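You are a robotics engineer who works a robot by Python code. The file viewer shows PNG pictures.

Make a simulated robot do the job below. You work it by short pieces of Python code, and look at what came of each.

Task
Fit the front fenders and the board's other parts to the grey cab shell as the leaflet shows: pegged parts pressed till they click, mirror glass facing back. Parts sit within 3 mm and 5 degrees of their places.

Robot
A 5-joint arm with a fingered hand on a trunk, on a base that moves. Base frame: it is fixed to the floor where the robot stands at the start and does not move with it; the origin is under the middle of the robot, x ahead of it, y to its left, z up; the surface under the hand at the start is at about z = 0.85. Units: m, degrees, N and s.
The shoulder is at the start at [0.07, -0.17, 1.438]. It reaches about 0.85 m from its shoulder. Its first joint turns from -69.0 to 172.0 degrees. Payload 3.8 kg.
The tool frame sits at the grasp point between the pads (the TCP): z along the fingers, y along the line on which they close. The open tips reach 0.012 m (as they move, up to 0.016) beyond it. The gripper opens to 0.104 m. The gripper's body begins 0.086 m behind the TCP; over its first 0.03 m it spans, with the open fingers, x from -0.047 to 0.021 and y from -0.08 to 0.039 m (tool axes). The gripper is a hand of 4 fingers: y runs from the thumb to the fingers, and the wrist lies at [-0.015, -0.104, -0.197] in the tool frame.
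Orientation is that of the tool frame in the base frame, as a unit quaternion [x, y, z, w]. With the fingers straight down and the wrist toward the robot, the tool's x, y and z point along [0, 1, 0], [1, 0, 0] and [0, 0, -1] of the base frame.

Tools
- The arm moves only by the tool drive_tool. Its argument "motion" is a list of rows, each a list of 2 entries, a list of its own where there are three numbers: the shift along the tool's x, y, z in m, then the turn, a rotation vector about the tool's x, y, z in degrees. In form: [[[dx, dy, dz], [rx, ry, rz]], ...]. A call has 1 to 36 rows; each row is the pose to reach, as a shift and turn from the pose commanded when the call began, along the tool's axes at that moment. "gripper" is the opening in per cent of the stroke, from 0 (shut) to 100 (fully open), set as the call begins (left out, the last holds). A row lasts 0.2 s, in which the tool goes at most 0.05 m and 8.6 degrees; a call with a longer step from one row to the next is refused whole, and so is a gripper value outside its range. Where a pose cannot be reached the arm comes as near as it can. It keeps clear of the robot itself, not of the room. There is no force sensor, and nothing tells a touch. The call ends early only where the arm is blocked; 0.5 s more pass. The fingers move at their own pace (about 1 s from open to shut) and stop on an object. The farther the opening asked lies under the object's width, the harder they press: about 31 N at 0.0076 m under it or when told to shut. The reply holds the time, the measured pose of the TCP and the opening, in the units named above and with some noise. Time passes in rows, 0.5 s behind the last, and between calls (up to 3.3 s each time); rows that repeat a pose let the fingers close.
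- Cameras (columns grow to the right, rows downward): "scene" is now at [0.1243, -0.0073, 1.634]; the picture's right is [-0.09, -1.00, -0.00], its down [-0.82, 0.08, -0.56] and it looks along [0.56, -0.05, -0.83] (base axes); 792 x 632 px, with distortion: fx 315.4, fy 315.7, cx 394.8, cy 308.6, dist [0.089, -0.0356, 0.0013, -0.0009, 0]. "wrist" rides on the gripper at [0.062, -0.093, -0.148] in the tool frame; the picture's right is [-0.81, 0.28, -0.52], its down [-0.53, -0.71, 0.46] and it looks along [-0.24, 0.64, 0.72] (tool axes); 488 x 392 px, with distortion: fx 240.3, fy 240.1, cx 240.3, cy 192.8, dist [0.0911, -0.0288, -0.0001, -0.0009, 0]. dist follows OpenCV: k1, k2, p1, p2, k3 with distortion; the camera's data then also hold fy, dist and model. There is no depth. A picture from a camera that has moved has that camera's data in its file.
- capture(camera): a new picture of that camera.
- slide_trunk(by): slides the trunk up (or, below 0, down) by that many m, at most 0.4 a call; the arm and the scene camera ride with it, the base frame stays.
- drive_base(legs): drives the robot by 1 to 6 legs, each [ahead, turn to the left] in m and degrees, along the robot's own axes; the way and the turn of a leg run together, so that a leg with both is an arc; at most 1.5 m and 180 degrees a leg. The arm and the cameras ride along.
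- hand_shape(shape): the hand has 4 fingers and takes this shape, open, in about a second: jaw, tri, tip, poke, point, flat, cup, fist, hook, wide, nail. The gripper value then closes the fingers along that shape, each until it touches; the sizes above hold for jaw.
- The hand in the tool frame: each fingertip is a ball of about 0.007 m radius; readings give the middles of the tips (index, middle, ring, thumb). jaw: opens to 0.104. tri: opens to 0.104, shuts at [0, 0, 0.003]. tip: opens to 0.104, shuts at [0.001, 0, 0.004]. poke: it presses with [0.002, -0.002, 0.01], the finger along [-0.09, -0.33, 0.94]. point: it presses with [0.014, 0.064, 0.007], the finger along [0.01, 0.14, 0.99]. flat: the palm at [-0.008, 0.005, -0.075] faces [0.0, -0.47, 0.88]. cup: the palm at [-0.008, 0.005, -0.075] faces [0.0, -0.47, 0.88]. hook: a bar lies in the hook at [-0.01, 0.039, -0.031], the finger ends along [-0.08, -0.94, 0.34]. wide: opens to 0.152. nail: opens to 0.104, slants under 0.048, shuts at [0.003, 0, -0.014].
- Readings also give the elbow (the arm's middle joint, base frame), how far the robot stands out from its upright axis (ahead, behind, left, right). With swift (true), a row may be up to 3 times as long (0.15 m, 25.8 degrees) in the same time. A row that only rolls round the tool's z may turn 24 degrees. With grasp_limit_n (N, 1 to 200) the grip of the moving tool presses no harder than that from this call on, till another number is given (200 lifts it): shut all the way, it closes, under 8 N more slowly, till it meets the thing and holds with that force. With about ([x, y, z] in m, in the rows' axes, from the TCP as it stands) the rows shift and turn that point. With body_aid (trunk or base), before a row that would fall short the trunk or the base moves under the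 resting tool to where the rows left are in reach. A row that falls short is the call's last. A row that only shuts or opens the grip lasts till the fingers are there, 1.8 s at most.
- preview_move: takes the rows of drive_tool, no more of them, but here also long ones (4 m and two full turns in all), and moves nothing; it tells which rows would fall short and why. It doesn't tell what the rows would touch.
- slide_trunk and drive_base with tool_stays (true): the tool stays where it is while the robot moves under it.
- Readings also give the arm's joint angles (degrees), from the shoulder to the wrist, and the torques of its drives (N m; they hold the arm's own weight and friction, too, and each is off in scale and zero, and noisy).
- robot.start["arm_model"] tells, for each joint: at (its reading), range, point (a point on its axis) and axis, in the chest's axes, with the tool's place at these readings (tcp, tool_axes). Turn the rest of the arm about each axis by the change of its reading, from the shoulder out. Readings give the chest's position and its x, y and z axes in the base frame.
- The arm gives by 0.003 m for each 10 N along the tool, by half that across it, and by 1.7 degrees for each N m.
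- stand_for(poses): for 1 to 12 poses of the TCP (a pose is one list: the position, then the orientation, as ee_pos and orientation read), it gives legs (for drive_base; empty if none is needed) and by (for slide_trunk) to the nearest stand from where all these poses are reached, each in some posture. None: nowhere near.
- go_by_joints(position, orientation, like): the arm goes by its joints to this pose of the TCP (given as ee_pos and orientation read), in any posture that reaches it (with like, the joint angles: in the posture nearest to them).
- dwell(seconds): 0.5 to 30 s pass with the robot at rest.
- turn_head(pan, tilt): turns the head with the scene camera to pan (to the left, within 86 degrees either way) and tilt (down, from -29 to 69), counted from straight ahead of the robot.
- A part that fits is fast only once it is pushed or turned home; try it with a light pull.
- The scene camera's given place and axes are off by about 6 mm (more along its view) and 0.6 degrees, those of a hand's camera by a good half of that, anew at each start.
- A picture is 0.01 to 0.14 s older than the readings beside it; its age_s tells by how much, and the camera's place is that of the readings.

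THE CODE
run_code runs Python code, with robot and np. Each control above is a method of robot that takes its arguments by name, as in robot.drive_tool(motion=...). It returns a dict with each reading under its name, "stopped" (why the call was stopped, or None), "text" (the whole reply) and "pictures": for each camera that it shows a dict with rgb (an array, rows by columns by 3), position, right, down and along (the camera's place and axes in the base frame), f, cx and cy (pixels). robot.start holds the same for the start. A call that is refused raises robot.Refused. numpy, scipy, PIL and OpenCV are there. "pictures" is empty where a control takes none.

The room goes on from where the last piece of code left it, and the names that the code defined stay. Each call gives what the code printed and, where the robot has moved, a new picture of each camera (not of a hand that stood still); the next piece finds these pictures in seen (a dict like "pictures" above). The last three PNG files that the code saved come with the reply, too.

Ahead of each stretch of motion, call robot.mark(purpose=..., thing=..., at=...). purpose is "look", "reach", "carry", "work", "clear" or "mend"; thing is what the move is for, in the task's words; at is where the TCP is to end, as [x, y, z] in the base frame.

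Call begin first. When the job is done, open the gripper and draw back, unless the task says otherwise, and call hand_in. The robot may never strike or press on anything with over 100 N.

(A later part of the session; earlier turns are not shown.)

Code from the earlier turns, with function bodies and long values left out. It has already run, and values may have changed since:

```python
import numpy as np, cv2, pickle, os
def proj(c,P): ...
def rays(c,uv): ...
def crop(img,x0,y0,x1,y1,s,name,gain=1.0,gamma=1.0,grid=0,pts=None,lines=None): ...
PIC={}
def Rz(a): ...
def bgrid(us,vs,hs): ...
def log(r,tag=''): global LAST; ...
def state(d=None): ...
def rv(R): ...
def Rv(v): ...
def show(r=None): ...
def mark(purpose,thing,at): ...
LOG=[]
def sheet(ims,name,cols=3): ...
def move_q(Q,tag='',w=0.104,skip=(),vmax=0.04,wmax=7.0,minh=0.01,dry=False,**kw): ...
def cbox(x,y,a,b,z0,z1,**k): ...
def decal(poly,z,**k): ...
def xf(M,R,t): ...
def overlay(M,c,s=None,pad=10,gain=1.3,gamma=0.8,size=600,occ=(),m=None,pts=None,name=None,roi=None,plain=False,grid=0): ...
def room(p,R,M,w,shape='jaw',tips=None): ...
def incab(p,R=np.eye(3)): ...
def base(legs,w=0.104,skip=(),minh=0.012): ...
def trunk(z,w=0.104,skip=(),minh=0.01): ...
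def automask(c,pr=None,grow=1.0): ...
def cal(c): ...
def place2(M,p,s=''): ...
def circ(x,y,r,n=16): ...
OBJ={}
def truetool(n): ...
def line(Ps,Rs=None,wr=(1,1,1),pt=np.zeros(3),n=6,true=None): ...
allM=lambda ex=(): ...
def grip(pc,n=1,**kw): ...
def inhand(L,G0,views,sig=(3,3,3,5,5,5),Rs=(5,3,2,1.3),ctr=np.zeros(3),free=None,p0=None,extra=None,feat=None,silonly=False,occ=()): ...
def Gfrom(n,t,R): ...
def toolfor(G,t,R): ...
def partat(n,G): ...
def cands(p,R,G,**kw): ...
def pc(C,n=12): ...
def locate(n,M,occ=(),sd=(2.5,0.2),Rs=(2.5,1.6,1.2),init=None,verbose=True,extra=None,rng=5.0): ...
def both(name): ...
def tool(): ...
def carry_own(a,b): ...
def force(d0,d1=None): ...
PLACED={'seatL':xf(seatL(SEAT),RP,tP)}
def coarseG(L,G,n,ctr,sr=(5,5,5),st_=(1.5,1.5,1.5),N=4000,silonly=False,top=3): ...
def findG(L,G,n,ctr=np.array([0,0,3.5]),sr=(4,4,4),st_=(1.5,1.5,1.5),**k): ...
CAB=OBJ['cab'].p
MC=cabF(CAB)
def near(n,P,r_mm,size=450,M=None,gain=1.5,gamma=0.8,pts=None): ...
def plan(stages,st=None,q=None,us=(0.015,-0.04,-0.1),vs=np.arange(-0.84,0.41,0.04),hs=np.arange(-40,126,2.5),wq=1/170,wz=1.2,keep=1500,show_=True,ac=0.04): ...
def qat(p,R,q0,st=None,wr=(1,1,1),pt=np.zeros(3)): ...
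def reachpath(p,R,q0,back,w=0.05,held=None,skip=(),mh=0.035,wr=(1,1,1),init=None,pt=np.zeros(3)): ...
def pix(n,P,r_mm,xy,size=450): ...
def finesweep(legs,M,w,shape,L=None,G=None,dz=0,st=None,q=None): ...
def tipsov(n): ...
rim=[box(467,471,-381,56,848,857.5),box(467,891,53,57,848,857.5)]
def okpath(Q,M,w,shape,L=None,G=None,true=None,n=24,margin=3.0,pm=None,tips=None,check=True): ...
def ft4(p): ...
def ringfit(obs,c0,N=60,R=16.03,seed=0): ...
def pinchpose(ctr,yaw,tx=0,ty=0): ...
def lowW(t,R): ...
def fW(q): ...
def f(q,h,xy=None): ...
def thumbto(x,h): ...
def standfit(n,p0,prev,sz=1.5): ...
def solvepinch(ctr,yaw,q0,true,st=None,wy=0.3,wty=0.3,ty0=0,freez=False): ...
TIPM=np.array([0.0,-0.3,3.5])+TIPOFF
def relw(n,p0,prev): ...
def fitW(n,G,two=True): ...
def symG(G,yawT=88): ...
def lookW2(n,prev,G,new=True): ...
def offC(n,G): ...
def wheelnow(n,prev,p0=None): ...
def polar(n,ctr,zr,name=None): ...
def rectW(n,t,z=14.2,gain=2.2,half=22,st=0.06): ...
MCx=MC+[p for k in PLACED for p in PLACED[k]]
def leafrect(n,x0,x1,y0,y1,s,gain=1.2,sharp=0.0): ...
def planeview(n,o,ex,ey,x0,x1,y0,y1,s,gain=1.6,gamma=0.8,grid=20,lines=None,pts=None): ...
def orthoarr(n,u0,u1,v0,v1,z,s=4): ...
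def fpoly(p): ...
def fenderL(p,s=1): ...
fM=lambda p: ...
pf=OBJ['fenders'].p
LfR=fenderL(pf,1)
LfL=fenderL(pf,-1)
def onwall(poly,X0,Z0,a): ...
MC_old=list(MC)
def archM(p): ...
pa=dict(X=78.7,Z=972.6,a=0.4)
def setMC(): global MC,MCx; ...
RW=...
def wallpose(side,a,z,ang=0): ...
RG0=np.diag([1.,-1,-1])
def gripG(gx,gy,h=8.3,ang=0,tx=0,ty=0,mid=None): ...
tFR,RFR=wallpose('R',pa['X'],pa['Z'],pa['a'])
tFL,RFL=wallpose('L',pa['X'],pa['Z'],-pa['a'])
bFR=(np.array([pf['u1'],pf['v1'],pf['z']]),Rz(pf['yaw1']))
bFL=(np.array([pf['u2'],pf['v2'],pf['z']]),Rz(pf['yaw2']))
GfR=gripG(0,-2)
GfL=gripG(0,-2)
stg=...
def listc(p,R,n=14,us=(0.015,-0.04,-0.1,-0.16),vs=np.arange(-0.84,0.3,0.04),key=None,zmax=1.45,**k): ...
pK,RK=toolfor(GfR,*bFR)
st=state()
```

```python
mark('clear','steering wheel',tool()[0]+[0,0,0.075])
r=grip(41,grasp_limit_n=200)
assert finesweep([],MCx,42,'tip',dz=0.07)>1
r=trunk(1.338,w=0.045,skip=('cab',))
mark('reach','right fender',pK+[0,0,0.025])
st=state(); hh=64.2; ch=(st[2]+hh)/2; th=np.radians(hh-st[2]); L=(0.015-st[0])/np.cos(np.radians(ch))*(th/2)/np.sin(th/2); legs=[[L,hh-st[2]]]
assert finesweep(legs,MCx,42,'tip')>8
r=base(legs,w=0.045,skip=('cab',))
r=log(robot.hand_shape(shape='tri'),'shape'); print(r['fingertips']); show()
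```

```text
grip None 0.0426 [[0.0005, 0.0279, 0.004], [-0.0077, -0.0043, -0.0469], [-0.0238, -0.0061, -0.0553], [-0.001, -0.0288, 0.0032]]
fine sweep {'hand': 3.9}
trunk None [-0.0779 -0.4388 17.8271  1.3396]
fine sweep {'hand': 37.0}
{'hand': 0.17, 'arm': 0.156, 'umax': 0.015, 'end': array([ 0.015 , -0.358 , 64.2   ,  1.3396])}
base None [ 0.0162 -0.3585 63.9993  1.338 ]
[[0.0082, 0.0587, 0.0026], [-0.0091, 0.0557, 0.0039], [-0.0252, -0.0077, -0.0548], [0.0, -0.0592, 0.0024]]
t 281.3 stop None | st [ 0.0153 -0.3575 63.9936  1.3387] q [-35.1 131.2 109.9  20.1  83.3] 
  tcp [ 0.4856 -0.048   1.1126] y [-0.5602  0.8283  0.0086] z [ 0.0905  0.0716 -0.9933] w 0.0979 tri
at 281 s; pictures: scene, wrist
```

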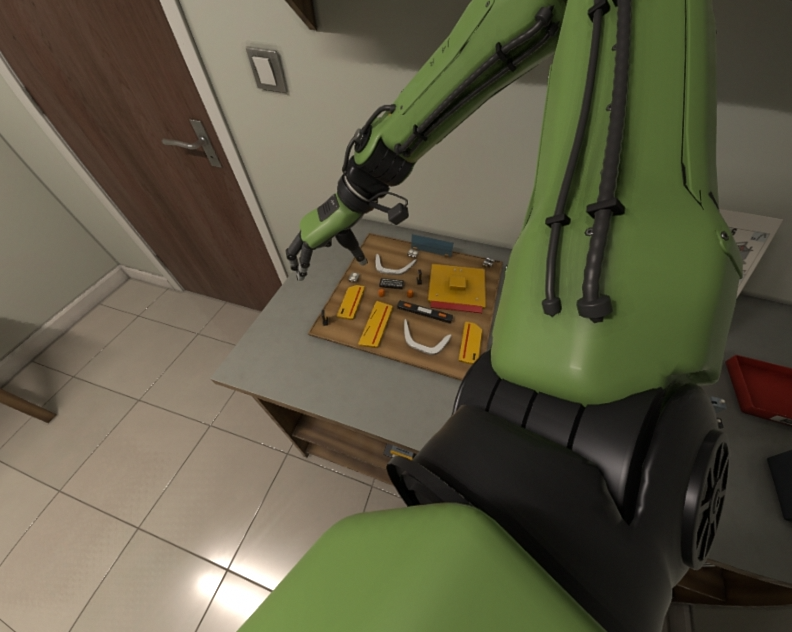

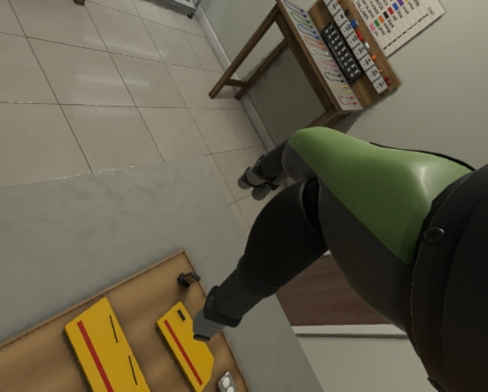

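```python
def boardM(ex=()):
    return allM(('cab',)+tuple(ex))+(rim.M() if hasattr(rim,'M') else rim)
MBr=boardM()
both('114'); locate('s114',MBr,rng=3)
qK,e=qat(pK,RK,[31,31,52,-60,47]); print(qK.round(1),e.round(1))
Q=reachpath(pK,RK,qK,[(0,0,0.07),(0,0,0.025)],w=0.05,mh=0.04)
okpath(Q,MBr+MCx,30,'tri',margin=5)
r=move_q(Q,'to fender R',w=0.03,skip=('parts',),gripper=25); print(r['fingertips'])
both('115')
pt,Rt=locate('w115',MBr,rng=5)
sheet([overlay(MBr,'w115',roi=(0,0,488,392),size=900,gain=1.2)],'/workdir/a.png',1)
```

```text
s114 n 1651 mad 0.33 true-cam [-1.2  0.  -0.9] [-0.02 -0.15  0.06] true-ee [-291.6 -211.1  262.8] true-fk [-288.7 -210.9  263.4]
[ 31.1  31.   51.3 -59.4  47.3] [ 0.1  0.1 -0. ]
lean left at the end [-0.5 -0.6  0.4]
path len 0.6 direct 0.305 via [ 0.7  -0.06  1.16] [ 0.82 -0.1   1.16] [ 0.74 -0.07  0.93]
room {'index': (22.8, 1.0), 'middle': (22.8, 1.0), 'thumb': (20.7, 1.0)} qm 15.8
26 rows {'hand': 0.03, 'at': 0.99, 'arm': 0.037, 'self': 0.18, 'qm': 15.8} every row is in reach
t 287.3 stop None | st [ 0.0168 -0.3575 63.9993  1.3399] q [ 30.6  32.   56.5 -64.5  47.4] 
  tcp [ 0.7451 -0.0725  0.8889] y [0.9955 0.0942 0.0077] z [ 0.0088 -0.0109 -0.9999] w 0.0269 tri
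[[0.0075, 0.0196, 0.004], [-0.0091, 0.0196, 0.0043], [-0.025, -0.0066, -0.0562], [0.0005, -0.0199, 0.0034]]
w115 n 1127 mad 0.51 true-cam [-1.3 -0.4 -0.3] [0.61 0.09 0.24] true-ee [-1.7 -0.2  1.2] true-fk [-1.3 -0.4 -0.3]
at 287 s; pictures: scene, wrist, a.png
```

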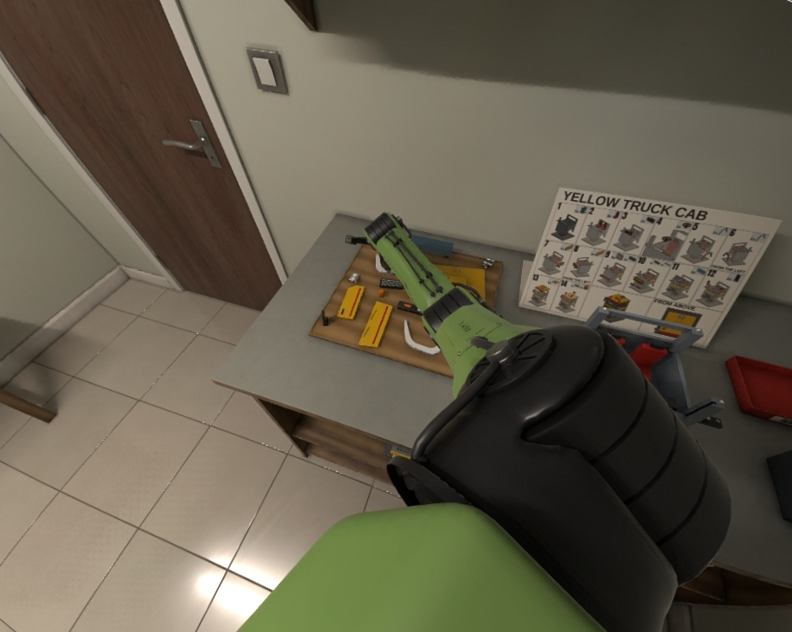

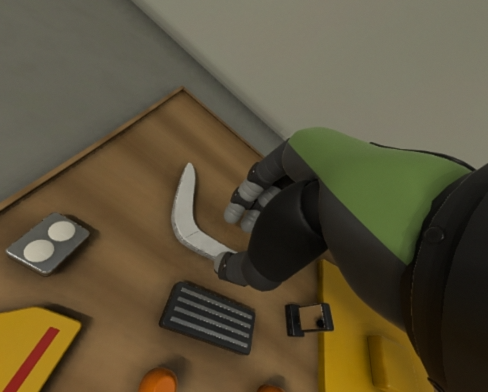

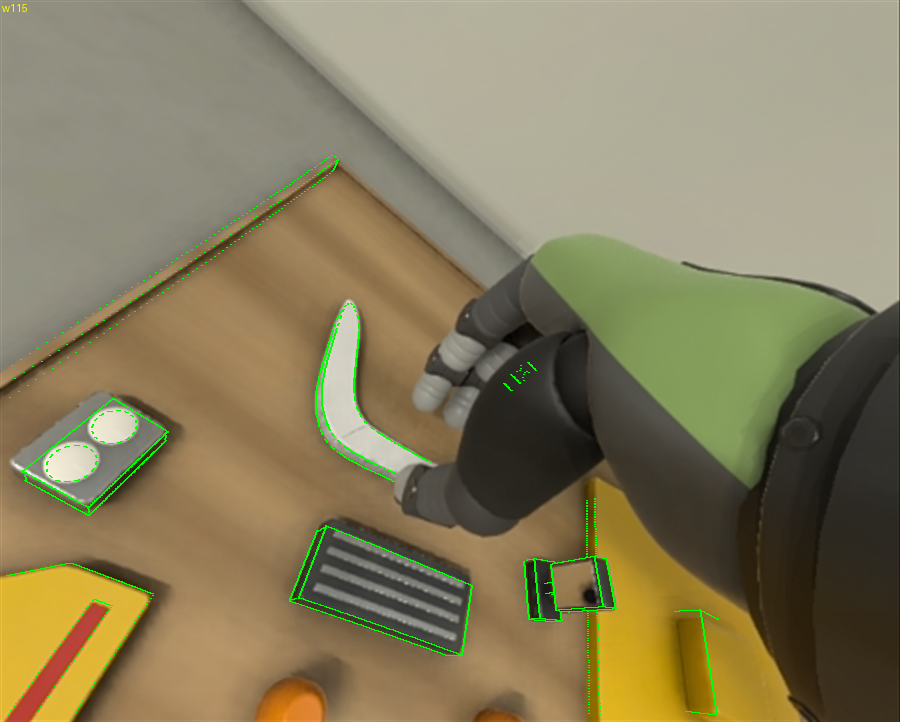

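```python
door1=OBJ['doors'].M()
pt,Rt=locate('w115',place2(LfR,pf,'1')+door1,init=None,rng=4)
G0=Gfrom('w115',*bFR); G1=inhand(LfR,G0,['w115'],ctr=G0[0],sig=(3,3,3,0.25,0.25,1.5),Rs=(2,1.4,1.1)); t_,R_=partat('w115',G1); print(t_-bFR[0],rv(R_@bFR[1].T))
print('tips in part frame',((tipsov('w115')-t_)@R_)[[0,1,3]].round(1))
F=np.array([d['fingertips'] for d in LOG if d['shape']=='tri' and 0.005<d['gripper_width']<0.05]); print(len(F),F[:,[0,1,3]].mean(0)*1000)
sheet([overlay(xf(LfR,R_,t_),'w115',roi=(160,150,290,300),size=800,gain=1.2,pts=tipsov('w115')[[0,1,3]])],'/workdir/a.png',1)
```

```text
w115 n 246 mad 0.25 true-cam [-0.8 -0.6 -2.1] [ 0.04  0.28 -0.1 ] true-ee [-1.2 -0.4 -0.6] true-fk [-0.8 -0.6 -2.1]
tx=0.08(0.18) ty=0.75(0.37) tz=1.56(0.72) rx=-0.03(0.22) ry=0.03(0.23) rz=0.43(0.22)
   w115:n172/0.19
[ 0.7449  0.1321 -1.5569] [ 0.0371 -0.0323 -0.4254]
tips in part frame [[  5.7 -22.9  32.6]
 [-10.9 -22.9  32.5]
 [ -1.1  16.6  33.2]]
4 [[  8.5    24.825   4.075]
 [ -9.325  25.025   4.225]
 [  0.225 -26.25    3.15 ]]
at 287 s; pictures: a.png
```

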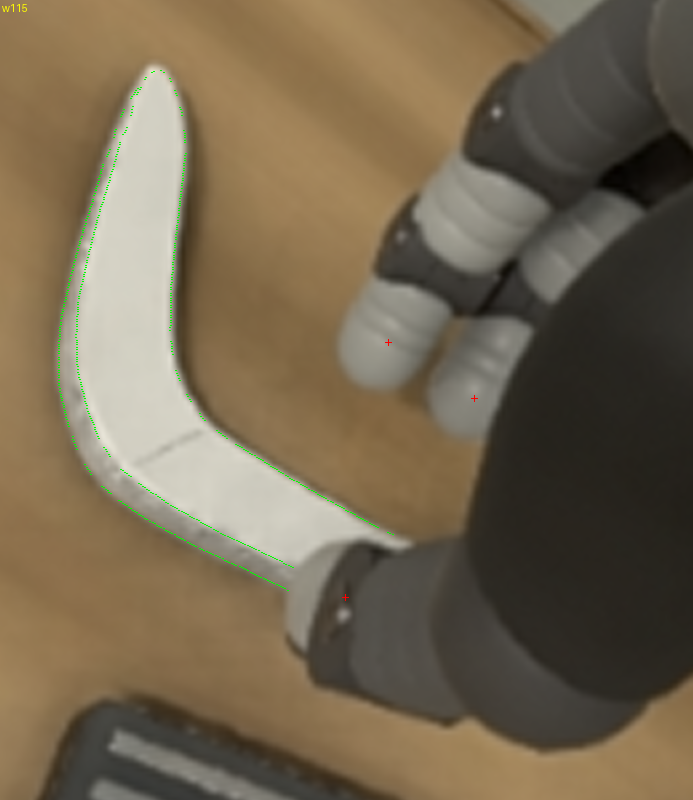

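```python
true=truetool('w115'); tb=0.5*(t_+bFR[0]); Rb=Rv(0.5*rv(R_@bFR[1].T))@bFR[1]
pe,Re=toolfor(gripG(1.0,-2,h=6.5),tb,Rb); d0=LAST
Q=line([pe+[0,0,0.010],pe],[Re,Re],true=true,n=3)
okpath(Q,boardM(),26,'tri',true=true,margin=1.5)
mark('reach','right fender',pe)
r=move_q(Q,'down',w=0.026,skip=('parts','table'),vmax=0.012); print(r['fingertips'],force(d0))
both('116')
def partlook(n,prev,L,t0,R0,M=None,sr=0.3):
    w='w'+n; PIC[w]['own']=carry_own(prev,w)
    if M is not None: locate(w,M,init=carry_own(prev,w),rng=3)
    G0=Gfrom(w,t0,R0); G0=coarseG(L,G0,w,G0[0],sr=(0.1,0.1,0.7),st_=(1.5,1.5,1.5),N=1500)
    G1=inhand(L,G0,[w],ctr=G0[0],sig=(3,3,3,sr,sr,1.5),Rs=(2,1.4,1.1)); t,R=partat(w,G1); print('moved',(t-t0).round(1),rv(R@R0.T).round(1),'tips in part frame',((tipsov(w)-t)@R)[[0,1,3]].round(1).tolist())
    overlay(xf(L,R,t),w,size=800,gain=1.2,pad=25,pts=tipsov(w)[[0,1,3]],name='/workdir/a.png'); return G1
G1=partlook('116','w115',LfR,tb,Rb)
```

```text
orientation left over (tool axes) [ 0.35  0.4  -0.27]
room {'index': (7.1, 0.87), 'middle': (7.4, 0.83), 'thumb': (5.6, 1.0)} qm 48.9
4 rows {'hand': 0.17, 'at': 0.0, 'arm': 0.086, 'self': 0.178, 'qm': 48.9} every row is in reach
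t 288.6 stop None | st [ 0.0155 -0.358  63.9928  1.3397] q [ 31.1  30.8  51.4 -59.   47.7] 
  tcp [ 0.7421 -0.068   0.8679] y [0.9947 0.1029 0.004 ] z [ 0.0027  0.0125 -0.9999] w 0.0276 tri
[[0.0092, 0.0201, 0.0042], [-0.0091, 0.0196, 0.0043], [-0.025, -0.0066, -0.0562], [0.0002, -0.0208, 0.0017]] [-1.2  0.9 -3.7]
tx=-0.33(0.17) ty=0.66(0.39) tz=1.32(0.64) rx=-0.08(0.25) ry=0.14(0.25) rz=0.19(0.22)
   w116:n184/0.19
moved [-1.   0.3 -1.9] [ 0.2 -0.1  0. ] tips in part frame [[11.5, -21.8, 9.6], [-6.8, -21.3, 9.3], [2.3, 19.1, 12.0]]
at 289 s; pictures: scene, wrist, a.png
```

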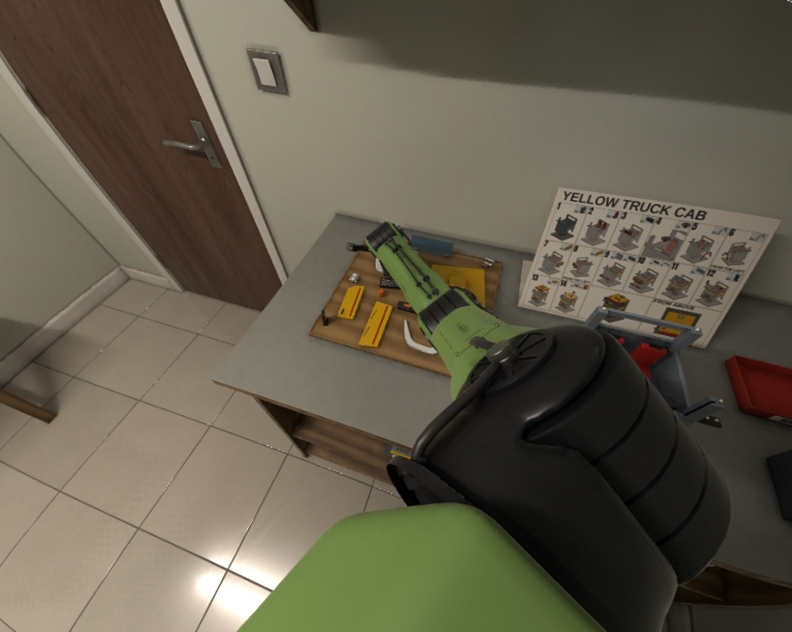

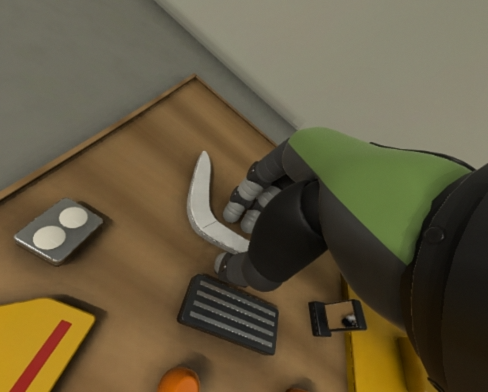

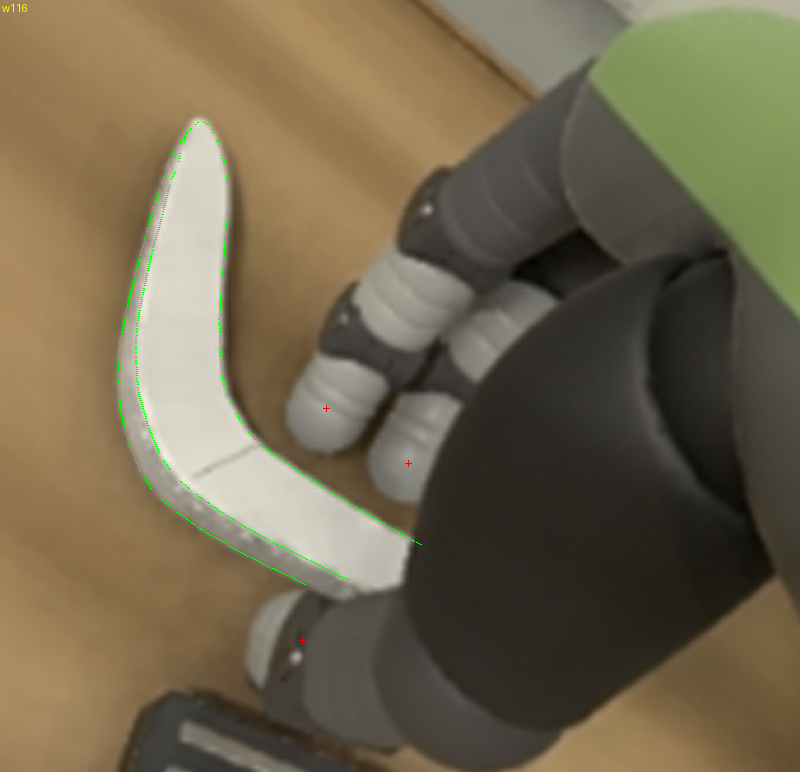

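```python
d1=LAST
r=grip(0,n=2,grasp_limit_n=10); print(force(d1)); show()
both('117'); t_,R_=partat('w116',G1)
G2=partlook('117','w116',LfR,t_,R_,sr=3)
```

```text
grip None 0.0059 [[0.0091, 0.0078, 0.0042], [-0.0091, 0.0084, 0.0037], [-0.0247, -0.0055, -0.0626], [-0.002, -0.0158, 0.0033]]
[ 3.2 -0.5 -3.5]
t 290.5 stop None | st [ 0.0157 -0.3583 64.0049  1.3406] q [ 31.5  30.7  51.  -59.   47.5] 
  tcp [ 0.7414 -0.0665  0.8692] y [0.9947 0.103  0.0018] z [ 0.0002  0.0156 -0.9999] w 0.0059 tri
tx=-1.41(0.21) ty=-0.52(0.54) tz=-1.41(0.97) rx=-0.67(0.49) ry=-0.32(0.59) rz=-1.49(0.28)
   w117:n154/0.19
moved [-3.  -1.2  0.7] [-0.3 -0.7  1.9] tips in part frame [[13.2, -13.5, 10.4], [-5.0, -13.6, 10.6], [2.7, 10.4, 11.5]]
at 290 s; pictures: scene, wrist, a.png
```

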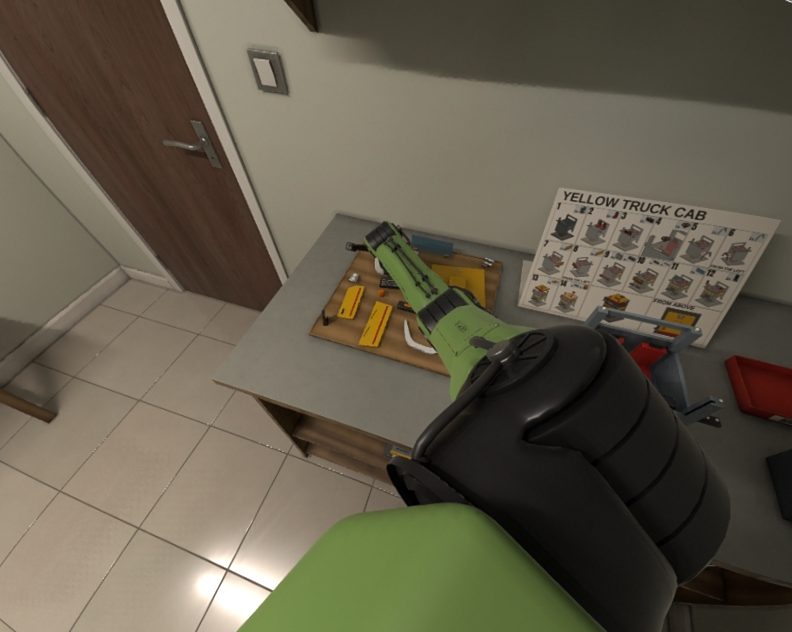

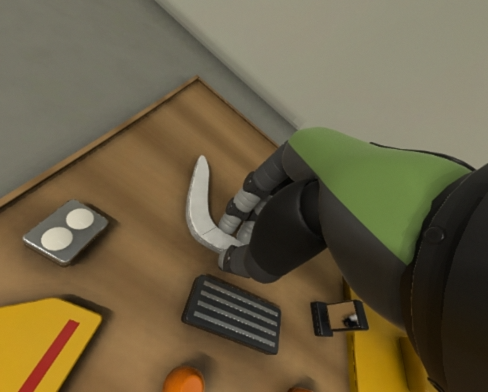

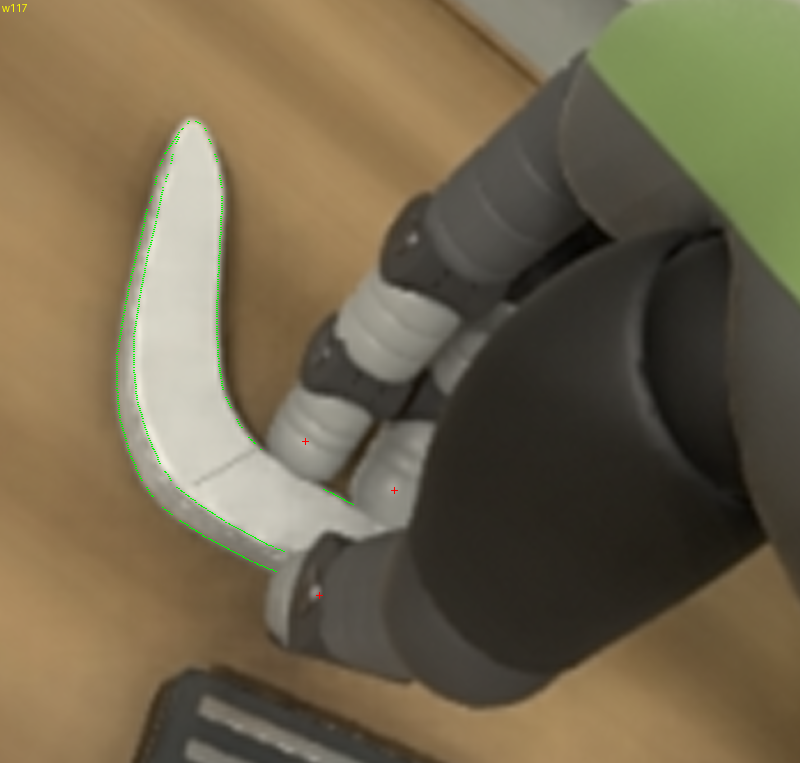

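```python
mark('carry','right fender',toolfor(GfR,tFR,RFR)[0])
r=log(robot.slide_trunk(by=0.04),'trunk'); print(r['fingertips'],r['gripper_width'])
both('118'); PIC['w118']['own']=carry_own('w117','w118')
def heldlook(n,L,G,sr=(2,2,2),st_=(1,1,1),pad=25,**k):
    w='w'+n; c=np.array([0,0,4.]); G2=findG(L,G,w,ctr=c,sr=sr,st_=st_,**k); t,R=partat(w,G2)
    print('tips in part frame',((tipsov(w)-t)@R)[[0,1,3]].round(1).tolist(),'tilt in hand',rv(G2[1]@RG0).round(1))
    overlay(xf(L,R,t),w,size=800,gain=1.2,pad=pad,name='/workdir/a.png'); return G2
G3=heldlook('118',LfR,G2)
```

```text
[[0.0089, 0.0041, 0.0043], [-0.0073, 0.0043, 0.0045], [-0.0253, -0.007, -0.0578], [0.0003, -0.008, 0.0025]] 0.0
tx=1.53(0.46) ty=-0.94(0.88) tz=0.32(1.67) rx=-1.65(2.05) ry=-1.35(1.42) rz=3.49(0.78)
   w118:n88/0.47
   change in hand: at ctr [-1.2 -2.8  1. ] deg [-0.8 -6.5  3.2]
tips in part frame [[14.4, -12.0, 12.6], [-1.6, -12.6, 10.3], [5.3, -0.2, 13.6]] tilt in hand [-1.5 -7.5  1.6]
at 292 s; pictures: scene, wrist, a.png
```

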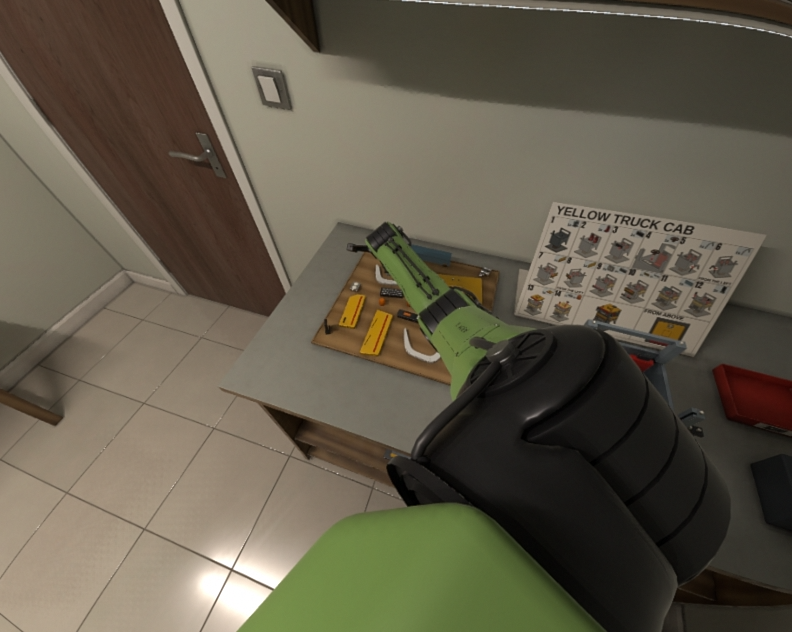

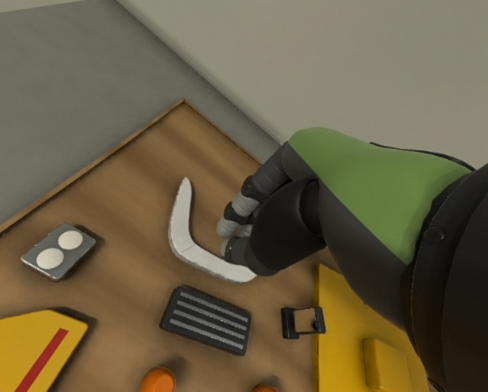

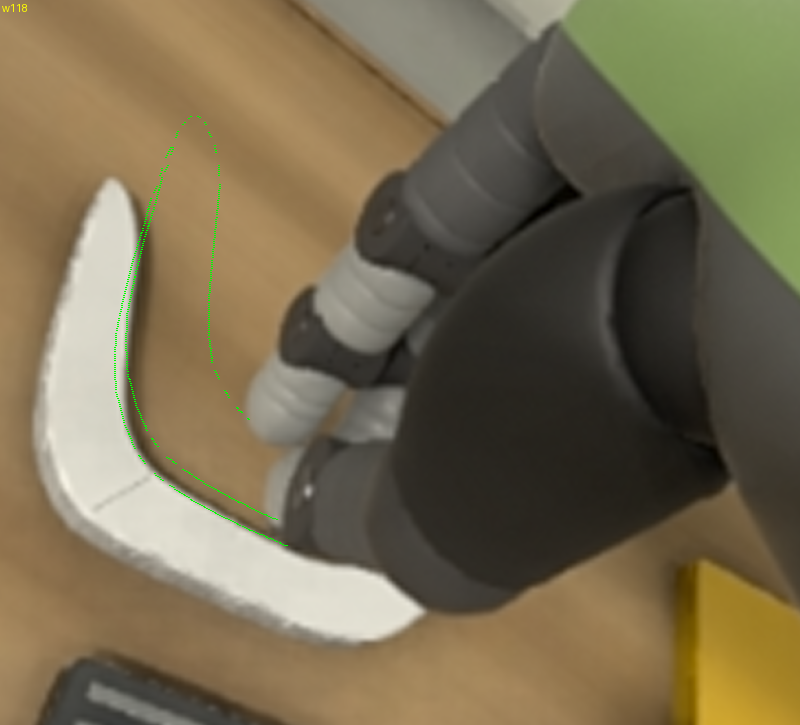

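```python
last=None
for d in LOG:
    f=np.array(d['fingertips'])*1000; key=(d['shape'],round(d['gripper_width']*1000/3))
    if key!=last: print('%6.1f %-5s w %5.1f  I %s M %s T %s sp %.1f %s'%(d['t'],d['shape'],d['gripper_width']*1000,f[0].round(0),f[1].round(0),f[3].round(0),f[0,1]-f[3,1],d['tag']))
    last=key
```

```text
0.0 jaw   w 103.5  I [ 6. 58.  3.] M [-11.  59.   4.] T [  0. -60.   2.] sp 117.6 start
  17.0 jaw   w   9.4  I [ 5. 12.  4.] M [-11.  13.   4.] T [ -0. -13.   3.] sp 24.7 lookL
  22.7 tip   w  98.7  I [-0. 58.  2.] M [ -9.  -2. -46.] T [ -0. -59.   1.] sp 116.9 shape
  32.7 tip   w  42.8  I [-0. 29.  4.] M [ -9.  -2. -47.] T [  0. -30.   3.] sp 59.4 pre seat2
  38.7 tip   w  13.6  I [ 2. 15.  4.] M [ -8.  -3. -54.] T [  0. -17.   3.] sp 32.1 grip
  47.1 tip   w  13.5  I [ 0. 14.  4.] M [ -8.  -2. -59.] T [  1. -15.   3.] sp 28.7 carry
  63.2 tip   w  13.6  I [ 0. 14.  4.] M [ -8.  -2. -59.] T [ -0. -15.   3.] sp 28.7 aim
  64.2 tip   w  11.4  I [ 0. 14.  4.] M [ -8.  -2. -59.] T [ -0. -15.   3.] sp 28.7 press
  66.2 tip   w  14.4  I [-0. 14.  4.] M [ -8.  -2. -56.] T [ -0. -16.   3.] sp 30.0 unload
  69.4 tip   w  30.9  I [ 1. 22.  4.] M [ -9.  -5. -47.] T [  0. -24.   4.] sp 46.1 out
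  81.3 tip   w  38.8  I [ 0. 26.  4.] M [ -9.  -5. -47.] T [ -0. -30.   3.] sp 56.3 pre seat1
  84.7 tip   w  27.3  I [ 0. 18.  3.] M [ -8.  -4. -50.] T [  1. -16.   2.] sp 33.8 grip
  86.4 tip   w  22.5  I [ 1. 19.  4.] M [ -8.  -3. -58.] T [ -0. -13.   2.] sp 32.2 lift seat1
  92.8 tip   w  21.9  I [ 2. 16.  3.] M [ -8.  -3. -59.] T [ -1. -12.   2.] sp 27.6 carry
 109.1 tip   w  23.2  I [ 0. 21.  4.] M [ -8.  -4. -50.] T [ -3. -16.   3.] sp 36.4 up
 123.5 tip   w  42.4  I [ 0. 30.  4.] M [ -8.  -4. -48.] T [ -0. -29.   3.] sp 58.7 to dash
 126.4 tip   w  14.8  I [ 1. 13.  4.] M [ -8.  -3. -52.] T [  0. -18.   2.] sp 30.3 grip
 145.4 tip   w  16.7  I [ 2. 16.  5.] M [ -9.  -3. -53.] T [ -0. -20.   3.] sp 36.3 pull
 146.7 tip   w  27.0  I [-0. 19.  4.] M [ -8.  -4. -49.] T [  0. -21.   4.] sp 40.0 grip
 149.2 tri   w  94.2  I [ 8. 57.  3.] M [-9. 54.  4.] T [ -1. -59.   2.] sp 116.0 shape
 152.5 tri   w  98.1  I [ 9. 60.  4.] M [-9. 59.  4.] T [  0. -60.   1.] sp 120.0 base
 157.7 tri   w  46.7  I [ 9. 31.  4.] M [-10.  30.   4.] T [ -0. -32.   3.] sp 63.0 to wheel
 160.1 tri   w  26.2  I [ 9. 17.  4.] M [-9. 20.  4.] T [  1. -22.   3.] sp 38.8 grip
 161.6 tri   w   0.0  I [10.  3.  4.] M [-9.  4.  4.] T [ 0. -7.  3.] sp 10.1 steps
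 162.5 tip   w  93.7  I [ 1. 58.  3.] M [-10.  -6. -44.] T [  0. -55.   3.] sp 112.6 shape
 173.2 tip   w  43.7  I [-0. 30.  3.] M [ -8.  -4. -47.] T [ -0. -31.   3.] sp 60.7 over wheel
 177.0 tip   w  31.3  I [-0. 22.  4.] M [ -8.  -4. -50.] T [  0. -22.   3.] sp 43.8 grip
 178.9 tip   w  27.7  I [-1. 22.  4.] M [ -8.  -3. -57.] T [  0. -22.   3.] sp 43.5 steps
 181.1 tip   w  28.8  I [ 0. 21.  4.] M [ -8.  -3. -57.] T [  0. -22.   3.] sp 43.0 trunk
 190.2 tip   w  17.0  I [ 1. 14.  4.] M [ -9.  -4. -47.] T [ -0. -14.   3.] sp 28.0 aim
 193.7 tip   w   0.0  I [1. 7. 5.] M [ -9.  -4. -56.] T [-0. -5.  3.] sp 12.1 look in
 197.7 tip   w  40.6  I [ 0. 28.  4.] M [ -9.  -4. -47.] T [  0. -28.   3.] sp 56.6 into cab
 200.8 tip   w  29.7  I [ 0. 22.  4.] M [-10.  -4. -51.] T [  0. -23.   3.] sp 45.5 grip
 202.1 tip   w  38.5  I [-0. 27.  5.] M [ -9.  -4. -48.] T [ -0. -28.   3.] sp 55.2 grip
 203.8 tip   w  30.3  I [-0. 21.  4.] M [ -8.  -4. -52.] T [ -1. -24.   2.] sp 45.0 grip
 209.4 tip   w  32.1  I [-0. 21.  4.] M [ -9.  -3. -55.] T [ -0. -23.   2.] sp 44.2 trunk
 215.2 tip   w  28.9  I [-0. 23.  4.] M [ -8.  -4. -54.] T [  0. -24.   3.] sp 46.5 base
 224.8 tip   w  31.8  I [ 0. 22.  4.] M [ -8.  -3. -54.] T [ -0. -24.   2.] sp 45.7 tilt
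 226.8 tip   w  27.6  I [ 0. 17.  3.] M [ -8.  -4. -54.] T [  1. -20.   2.] sp 37.3 trunk
 230.4 tip   w   8.0  I [2. 9. 4.] M [ -8.  -4. -55.] T [  0. -12.   2.] sp 20.4 dwell
 231.5 tip   w   5.8  I [1. 7. 3.] M [ -8.  -3. -54.] T [-1. -9.  2.] sp 15.6 trunk
 239.9 tip   w   3.3  I [2. 7. 4.] M [ -8.  -2. -55.] T [ 2. -9.  3.] sp 16.4 trunk
 243.4 tip   w  36.7  I [ 0. 25.  4.] M [ -9.  -4. -46.] T [  0. -25.   3.] sp 50.5 grip
 247.3 tip   w  43.8  I [-1. 30.  4.] M [ -9.  -4. -46.] T [ -0. -31.   4.] sp 61.2 to ring
 248.6 tip   w  32.7  I [-1. 24.  4.] M [ -9.  -3. -53.] T [  0. -22.   3.] sp 46.0 grip
 261.7 tip   w  41.5  I [ 1. 28.  4.] M [ -9.  -4. -48.] T [  0. -29.   3.] sp 56.5 grip
 264.7 tip   w   0.0  I [1. 0. 3.] M [-10.  -4. -49.] T [ -2. -10.   3.] sp 9.9 grip
 271.7 tip   w  43.0  I [ 0. 28.  4.] M [ -8.  -4. -48.] T [  0. -30.   3.] sp 58.1 grip
 274.5 tip   w  33.5  I [-0. 24.  4.] M [ -8.  -5. -49.] T [  1. -24.   3.] sp 47.9 grip
 276.3 tip   w  42.6  I [ 0. 28.  4.] M [ -8.  -4. -47.] T [ -1. -29.   3.] sp 56.7 grip
 281.3 tri   w  97.9  I [ 8. 59.  3.] M [-9. 56.  4.] T [  0. -59.   2.] sp 117.9 shape
 287.3 tri   w  26.9  I [ 8. 20.  4.] M [-9. 20.  4.] T [  0. -20.   3.] sp 39.5 to fender R
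 290.5 tri   w   5.9  I [9. 8. 4.] M [-9.  8.  4.] T [ -2. -16.   3.] sp 23.6 grip
 291.6 tri   w   0.0  I [9. 4. 4.] M [-7.  4.  4.] T [ 0. -8.  2.] sp 12.1 trunk
at 292 s; pictures: none, as the robot has not moved
```

```python
mark('mend','right fender',pK)
r=log(robot.hand_shape(shape='nail'),'shape'); print(r['fingertips'],r['gripper_width'])
r=grip(23,grasp_limit_n=200); print(r['text'])
both('119')
pt,Rt=locate('w119',OBJ['doors'].M()+OBJ['grille'].M(),init=carry_own('w115','w119'),rng=3)
T=tipsov('w119')[[0,3]]
near('w119',T.mean(0),45,900,gain=1.5,pts=T).save('/workdir/a.png')
```

```text
[[0.0015, 0.0533, 0.0043], [-0.0092, -0.0062, -0.0441], [-0.0251, -0.0067, -0.0551], [0.0, -0.0569, 0.0019]] 0.0947
grip None 0.0239 [[0.0023, 0.0188, -0.0145], [-0.0093, -0.0042, -0.0474], [-0.0251, -0.0067, -0.0551], [0.002, -0.0202, -0.0144]]
t: 294.5
ee_pos: [0.7294, 0.1591, 0.9045]
orientation: [0.548, 0.836, 0.004, -0.004]
gripper_width: 0.0239
shape: nail
fingertips: [[0.0023, 0.0188, -0.0145], [-0.0093, -0.0042, -0.0474], [-0.0251, -0.0067, -0.0551], [0.002, -0.0202, -0.0144]]
joint angles: [30.9, 30.8, 0.0, 51.6, 0.0, -59.1, 47.8]
joint torques: [13.96, 5.57, -0.51, 4.14, 0.08, 0.65, 0.15]
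elbow: [0.4983, -0.1407, 1.1427]
joints allow a turn about the tool's z of: [0.0, 0.0]
trunk travel left (down, up): [-0.831, 0.109]
robot x, y, heading: [0.1247, -0.3349, 81.6]
stands out: [0.618, 0.272, 0.309, 0.581]
chest position: [0.1239, -0.3355, 1.3791]
chest axes: [[0.1461, 0.9893, 0.0], [-0.9893, 0.1461, 0.0002], [0.0002, 0.0, 1.0]]
head pan, tilt: [-45.4, 51.6]
w119 n 406 mad 0.27 true-cam [-0.4 -1.4 -1.2] [-0.13  0.03 -0.14] true-ee [-2.1 -0.8 -0.7] true-fk [-0.4 -1.4 -1.2]
at 295 s; pictures: scene, wrist, a.png
```

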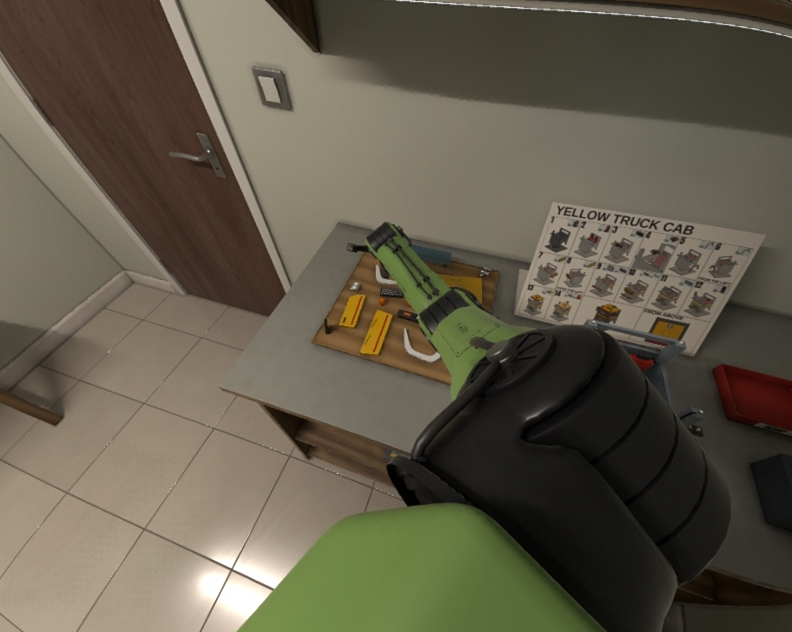

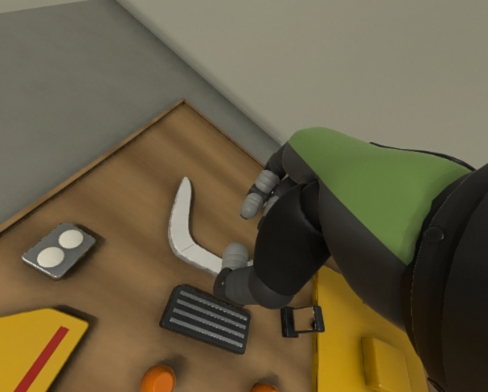

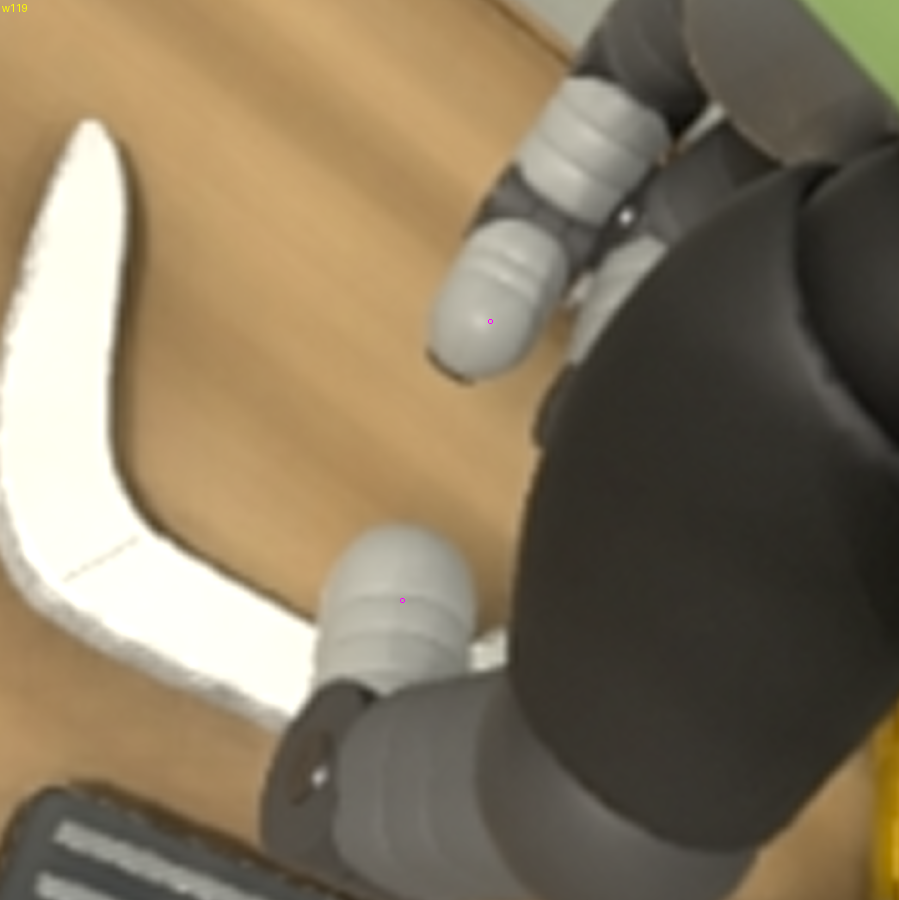

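```python
def toolray(n,uv):
    c=cal(n); pt,Rt=truetool(n); return Rt.T@(c['position']-pt)*1000,Rt.T@rays(c,uv)[0]
def atx(n,uv,xs):
    o,d=toolray(n,uv); return [(o+d*(x-o[0])/d[0]).round(1).tolist() for x in xs]
Tm=T.mean(0)
for nm,xy,xs in (('thumb pin',(320,775),(10,11,12,13,14)),('thumb tip ctr',(397,598),(2,3,4)),('index joint',(545,212),(2,3,4,5)),('index ball',(482,325),(2,3,4)),('index nail mid',(447,370),(2,3,4))):
    print(nm,atx('w119',pix('w119',Tm,45,xy,900),xs))
c=cal('w119'); print('px per mm at tips',[c['f']/((P-c['position']*1000)@c['along']) for P in T], 'crop scale',900/(np.linalg.norm(np.array(pix('w119',Tm,45,(900,0),900))-pix('w119',Tm,45,(0,0),900))))
print(toolray('w119',proj(c,T[0]/1000)[0]),toolray('w119',proj(c,T[1]/1000)[0]))
sheet([crop(PIC[n],205,165,285,305,6,None,gain=1.8,gamma=0.8,grid=10) for n in ('w115','w118','w119')],'/workdir/a.png',3)
```

```text
thumb pin [[10.0, -43.9, -22.8], [11.0, -44.9, -25.2], [12.0, -45.8, -27.6], [13.0, -46.8, -30.1], [14.0, -47.8, -32.5]]
thumb tip ctr [[2.0, -17.1, -8.3], [3.0, -18.4, -10.7], [4.0, -19.7, -13.0]]
index joint [[2.0, 38.7, -15.2], [3.0, 36.5, -17.5], [4.0, 34.3, -19.7], [5.0, 32.1, -21.9]]
index ball [[2.0, 23.4, -7.0], [3.0, 21.5, -9.4], [4.0, 19.5, -11.7]]
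index nail mid [[2.0, 19.1, -0.7], [3.0, 17.2, -3.1], [4.0, 15.3, -5.6]]
px per mm at tips [np.float64(1.314289463175787), np.float64(1.5246222267537155)] crop scale 6.159859041410783
(array([  61.4974,  -93.3399, -147.1684]), array([-0.3135,  0.612 ,  0.7261])) (array([  61.4974,  -93.3399, -147.1684]), array([-0.3553,  0.4502,  0.8192]))
at 295 s; pictures: a.png
```

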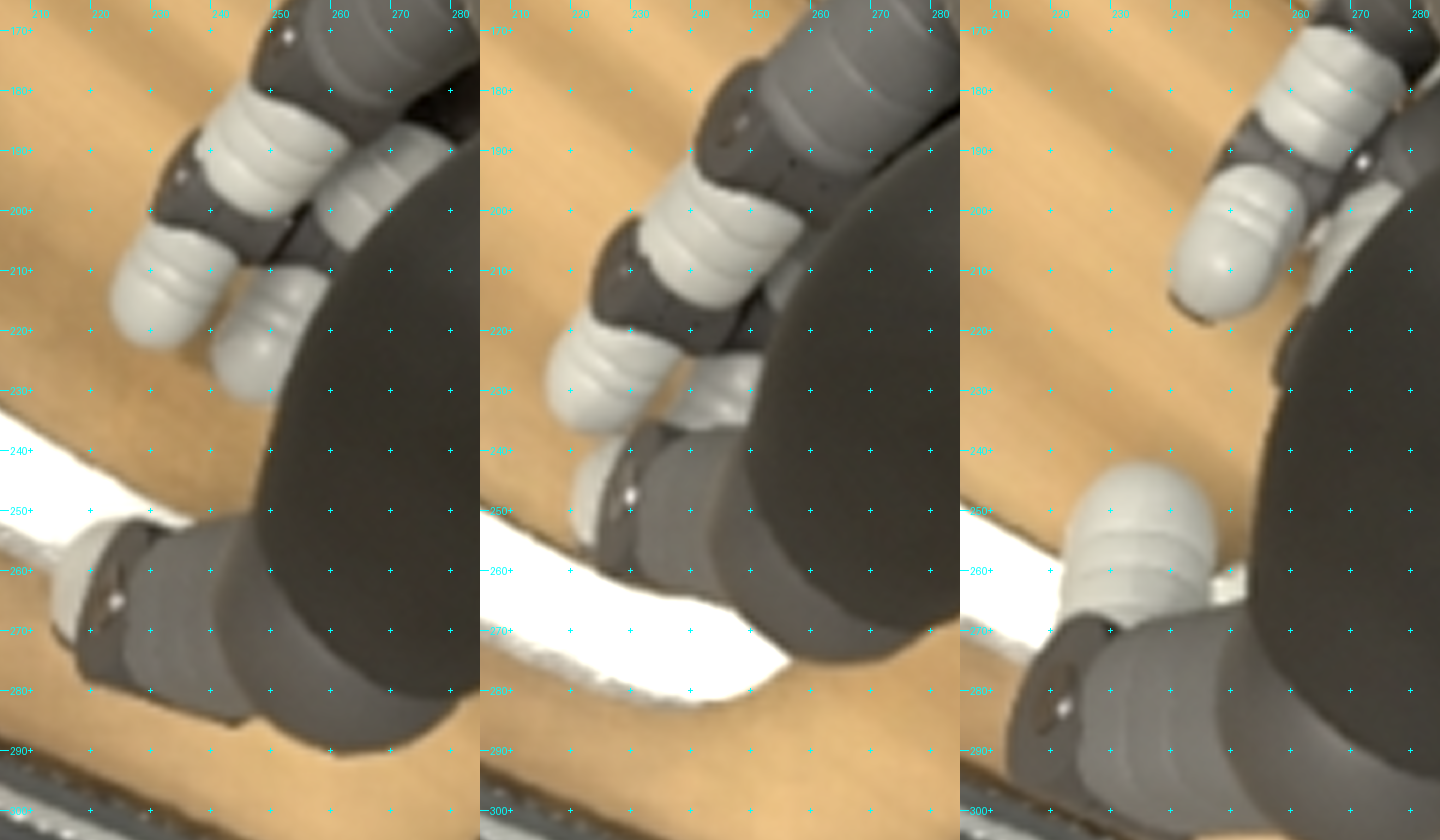

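```python
src=open('/workdir/lib28.py').read()
src=src.replace("    bend=0 if shape!='nail' else 1\n","""    bend=0 if shape!='nail' else 1
    if bend:
        if tips is None: T[0]=(2.3,h-0.4,-14.5); T[3]=(2,-h-0.9,-14.4)
        chain('index',[(*T[0],7),(T[0][0]+1,T[0][1]+15.5,T[0][2]-7,7.5),(6,36+0.45*h,-38,8),(10,32,-75,9)])
        chain('middle',[(-9,-2,-45.5,7),(-9,5,-27,7.5),(-9,35,-27,8),(-9,36,-73,9)]); chain('ring',[(-25,-7,-51,7),(-26,0,-33,7.5),(-28,30,-31,8),(-31,34,-76,9)])
        chain('thumb',[(*T[3],8.2),(1.5,T[3][1]-26,T[3][2]-13,9.5),(0,-38-0.45*h,-55,12),(0,-33,-70,15),(2,-29,-86,14)])
        for x in (6,-12,-31): chain('palm',[(x,24,-86,16),(x,-12,-103,17),(x,-42,-115,17)])
        chain('wrist',[(-15,-58,-137,36),(-15,-104,-197,37)]); chain('cam',[(62,-93,-148,15),(67,-106,-163,17)]); chain('cam',[(15,-80,-147,8),(62,-100,-157,8)])
        L=np.array(L); L[:,:3]+=TIPOFF; return L,np.array(N)
""").replace("chain('thumb',[(*T[3],7.3),(0,T[3][1]-10+14*k,T[3][2]-15,8.7)","chain('thumb',[(*T[3],8.0),(0,T[3][1]-10+14*k,T[3][2]-15,8.7)")
open('/workdir/lib31.py','w').write(src); exec(src)
automask(PIC['w119']); automask(PIC['w118'])
# refine grille and the near lamp with the close views, and find the fender again
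def lampL(p): return [cbox(0,0,p['L'],p['H'],0,p['t'],rho=1.0)]+[decal(circ(s*p['lx'],p['ly'],p['lr']),p['t']+p['lz']) for s in(1,-1)]
print(OBJ['lamps'].p,OBJ['lamps'].sig); print(OBJ['grille'].p)
sheet([near('w116',[685.6,19,860],26,600,M=OBJ['lamps'].M(),gain=1.3),near('w119',[695,-91,860],45,600,M=OBJ['grille'].M(),gain=2),near('w44',[840,-113.6,860],26,600,M=OBJ['lamps'].M(),gain=1.3),near('w30',[840,-113.6,860],26,600,M=OBJ['lamps'].M(),gain=1.3)],'/workdir/a.png',2)
```

```text
{'u1': 839.9733169401209, 'v1': -113.55123430177255, 'yaw1': 80.01780496238075, 'u2': 685.6167382683504, 'v2': 18.968277542943856, 'yaw2': -0.20700448216514947, 'z': 851.9803257177305, 'L': 29.704918738067192, 'H': 20.273149695746078, 't': 10.018037734647384, 'lx': 7.185169111390919, 'ly': 2.412487651403307, 'lr': 5.628399983340053, 'lz': 1.0426587904870561} {'u1': 4, 'v1': 4, 'yaw1': 3, 'u2': 4, 'v2': 4, 'yaw2': 3, 'z': 0.2, 'L': 1.5, 'H': 1.5, 't': 1.5, 'lx': 1.5, 'ly': 1.5, 'lr': 1.5, 'lz': 1.5}
{'u': 695.3004272143598, 'v': -90.99067056695812, 'yaw': -79.89485920978404, 'z': 852.0857515232365, 'L': 68.26700528571341, 'H': 24.31565435076416, 't': 10.926720093786404}
at 295 s; pictures: a.png
```

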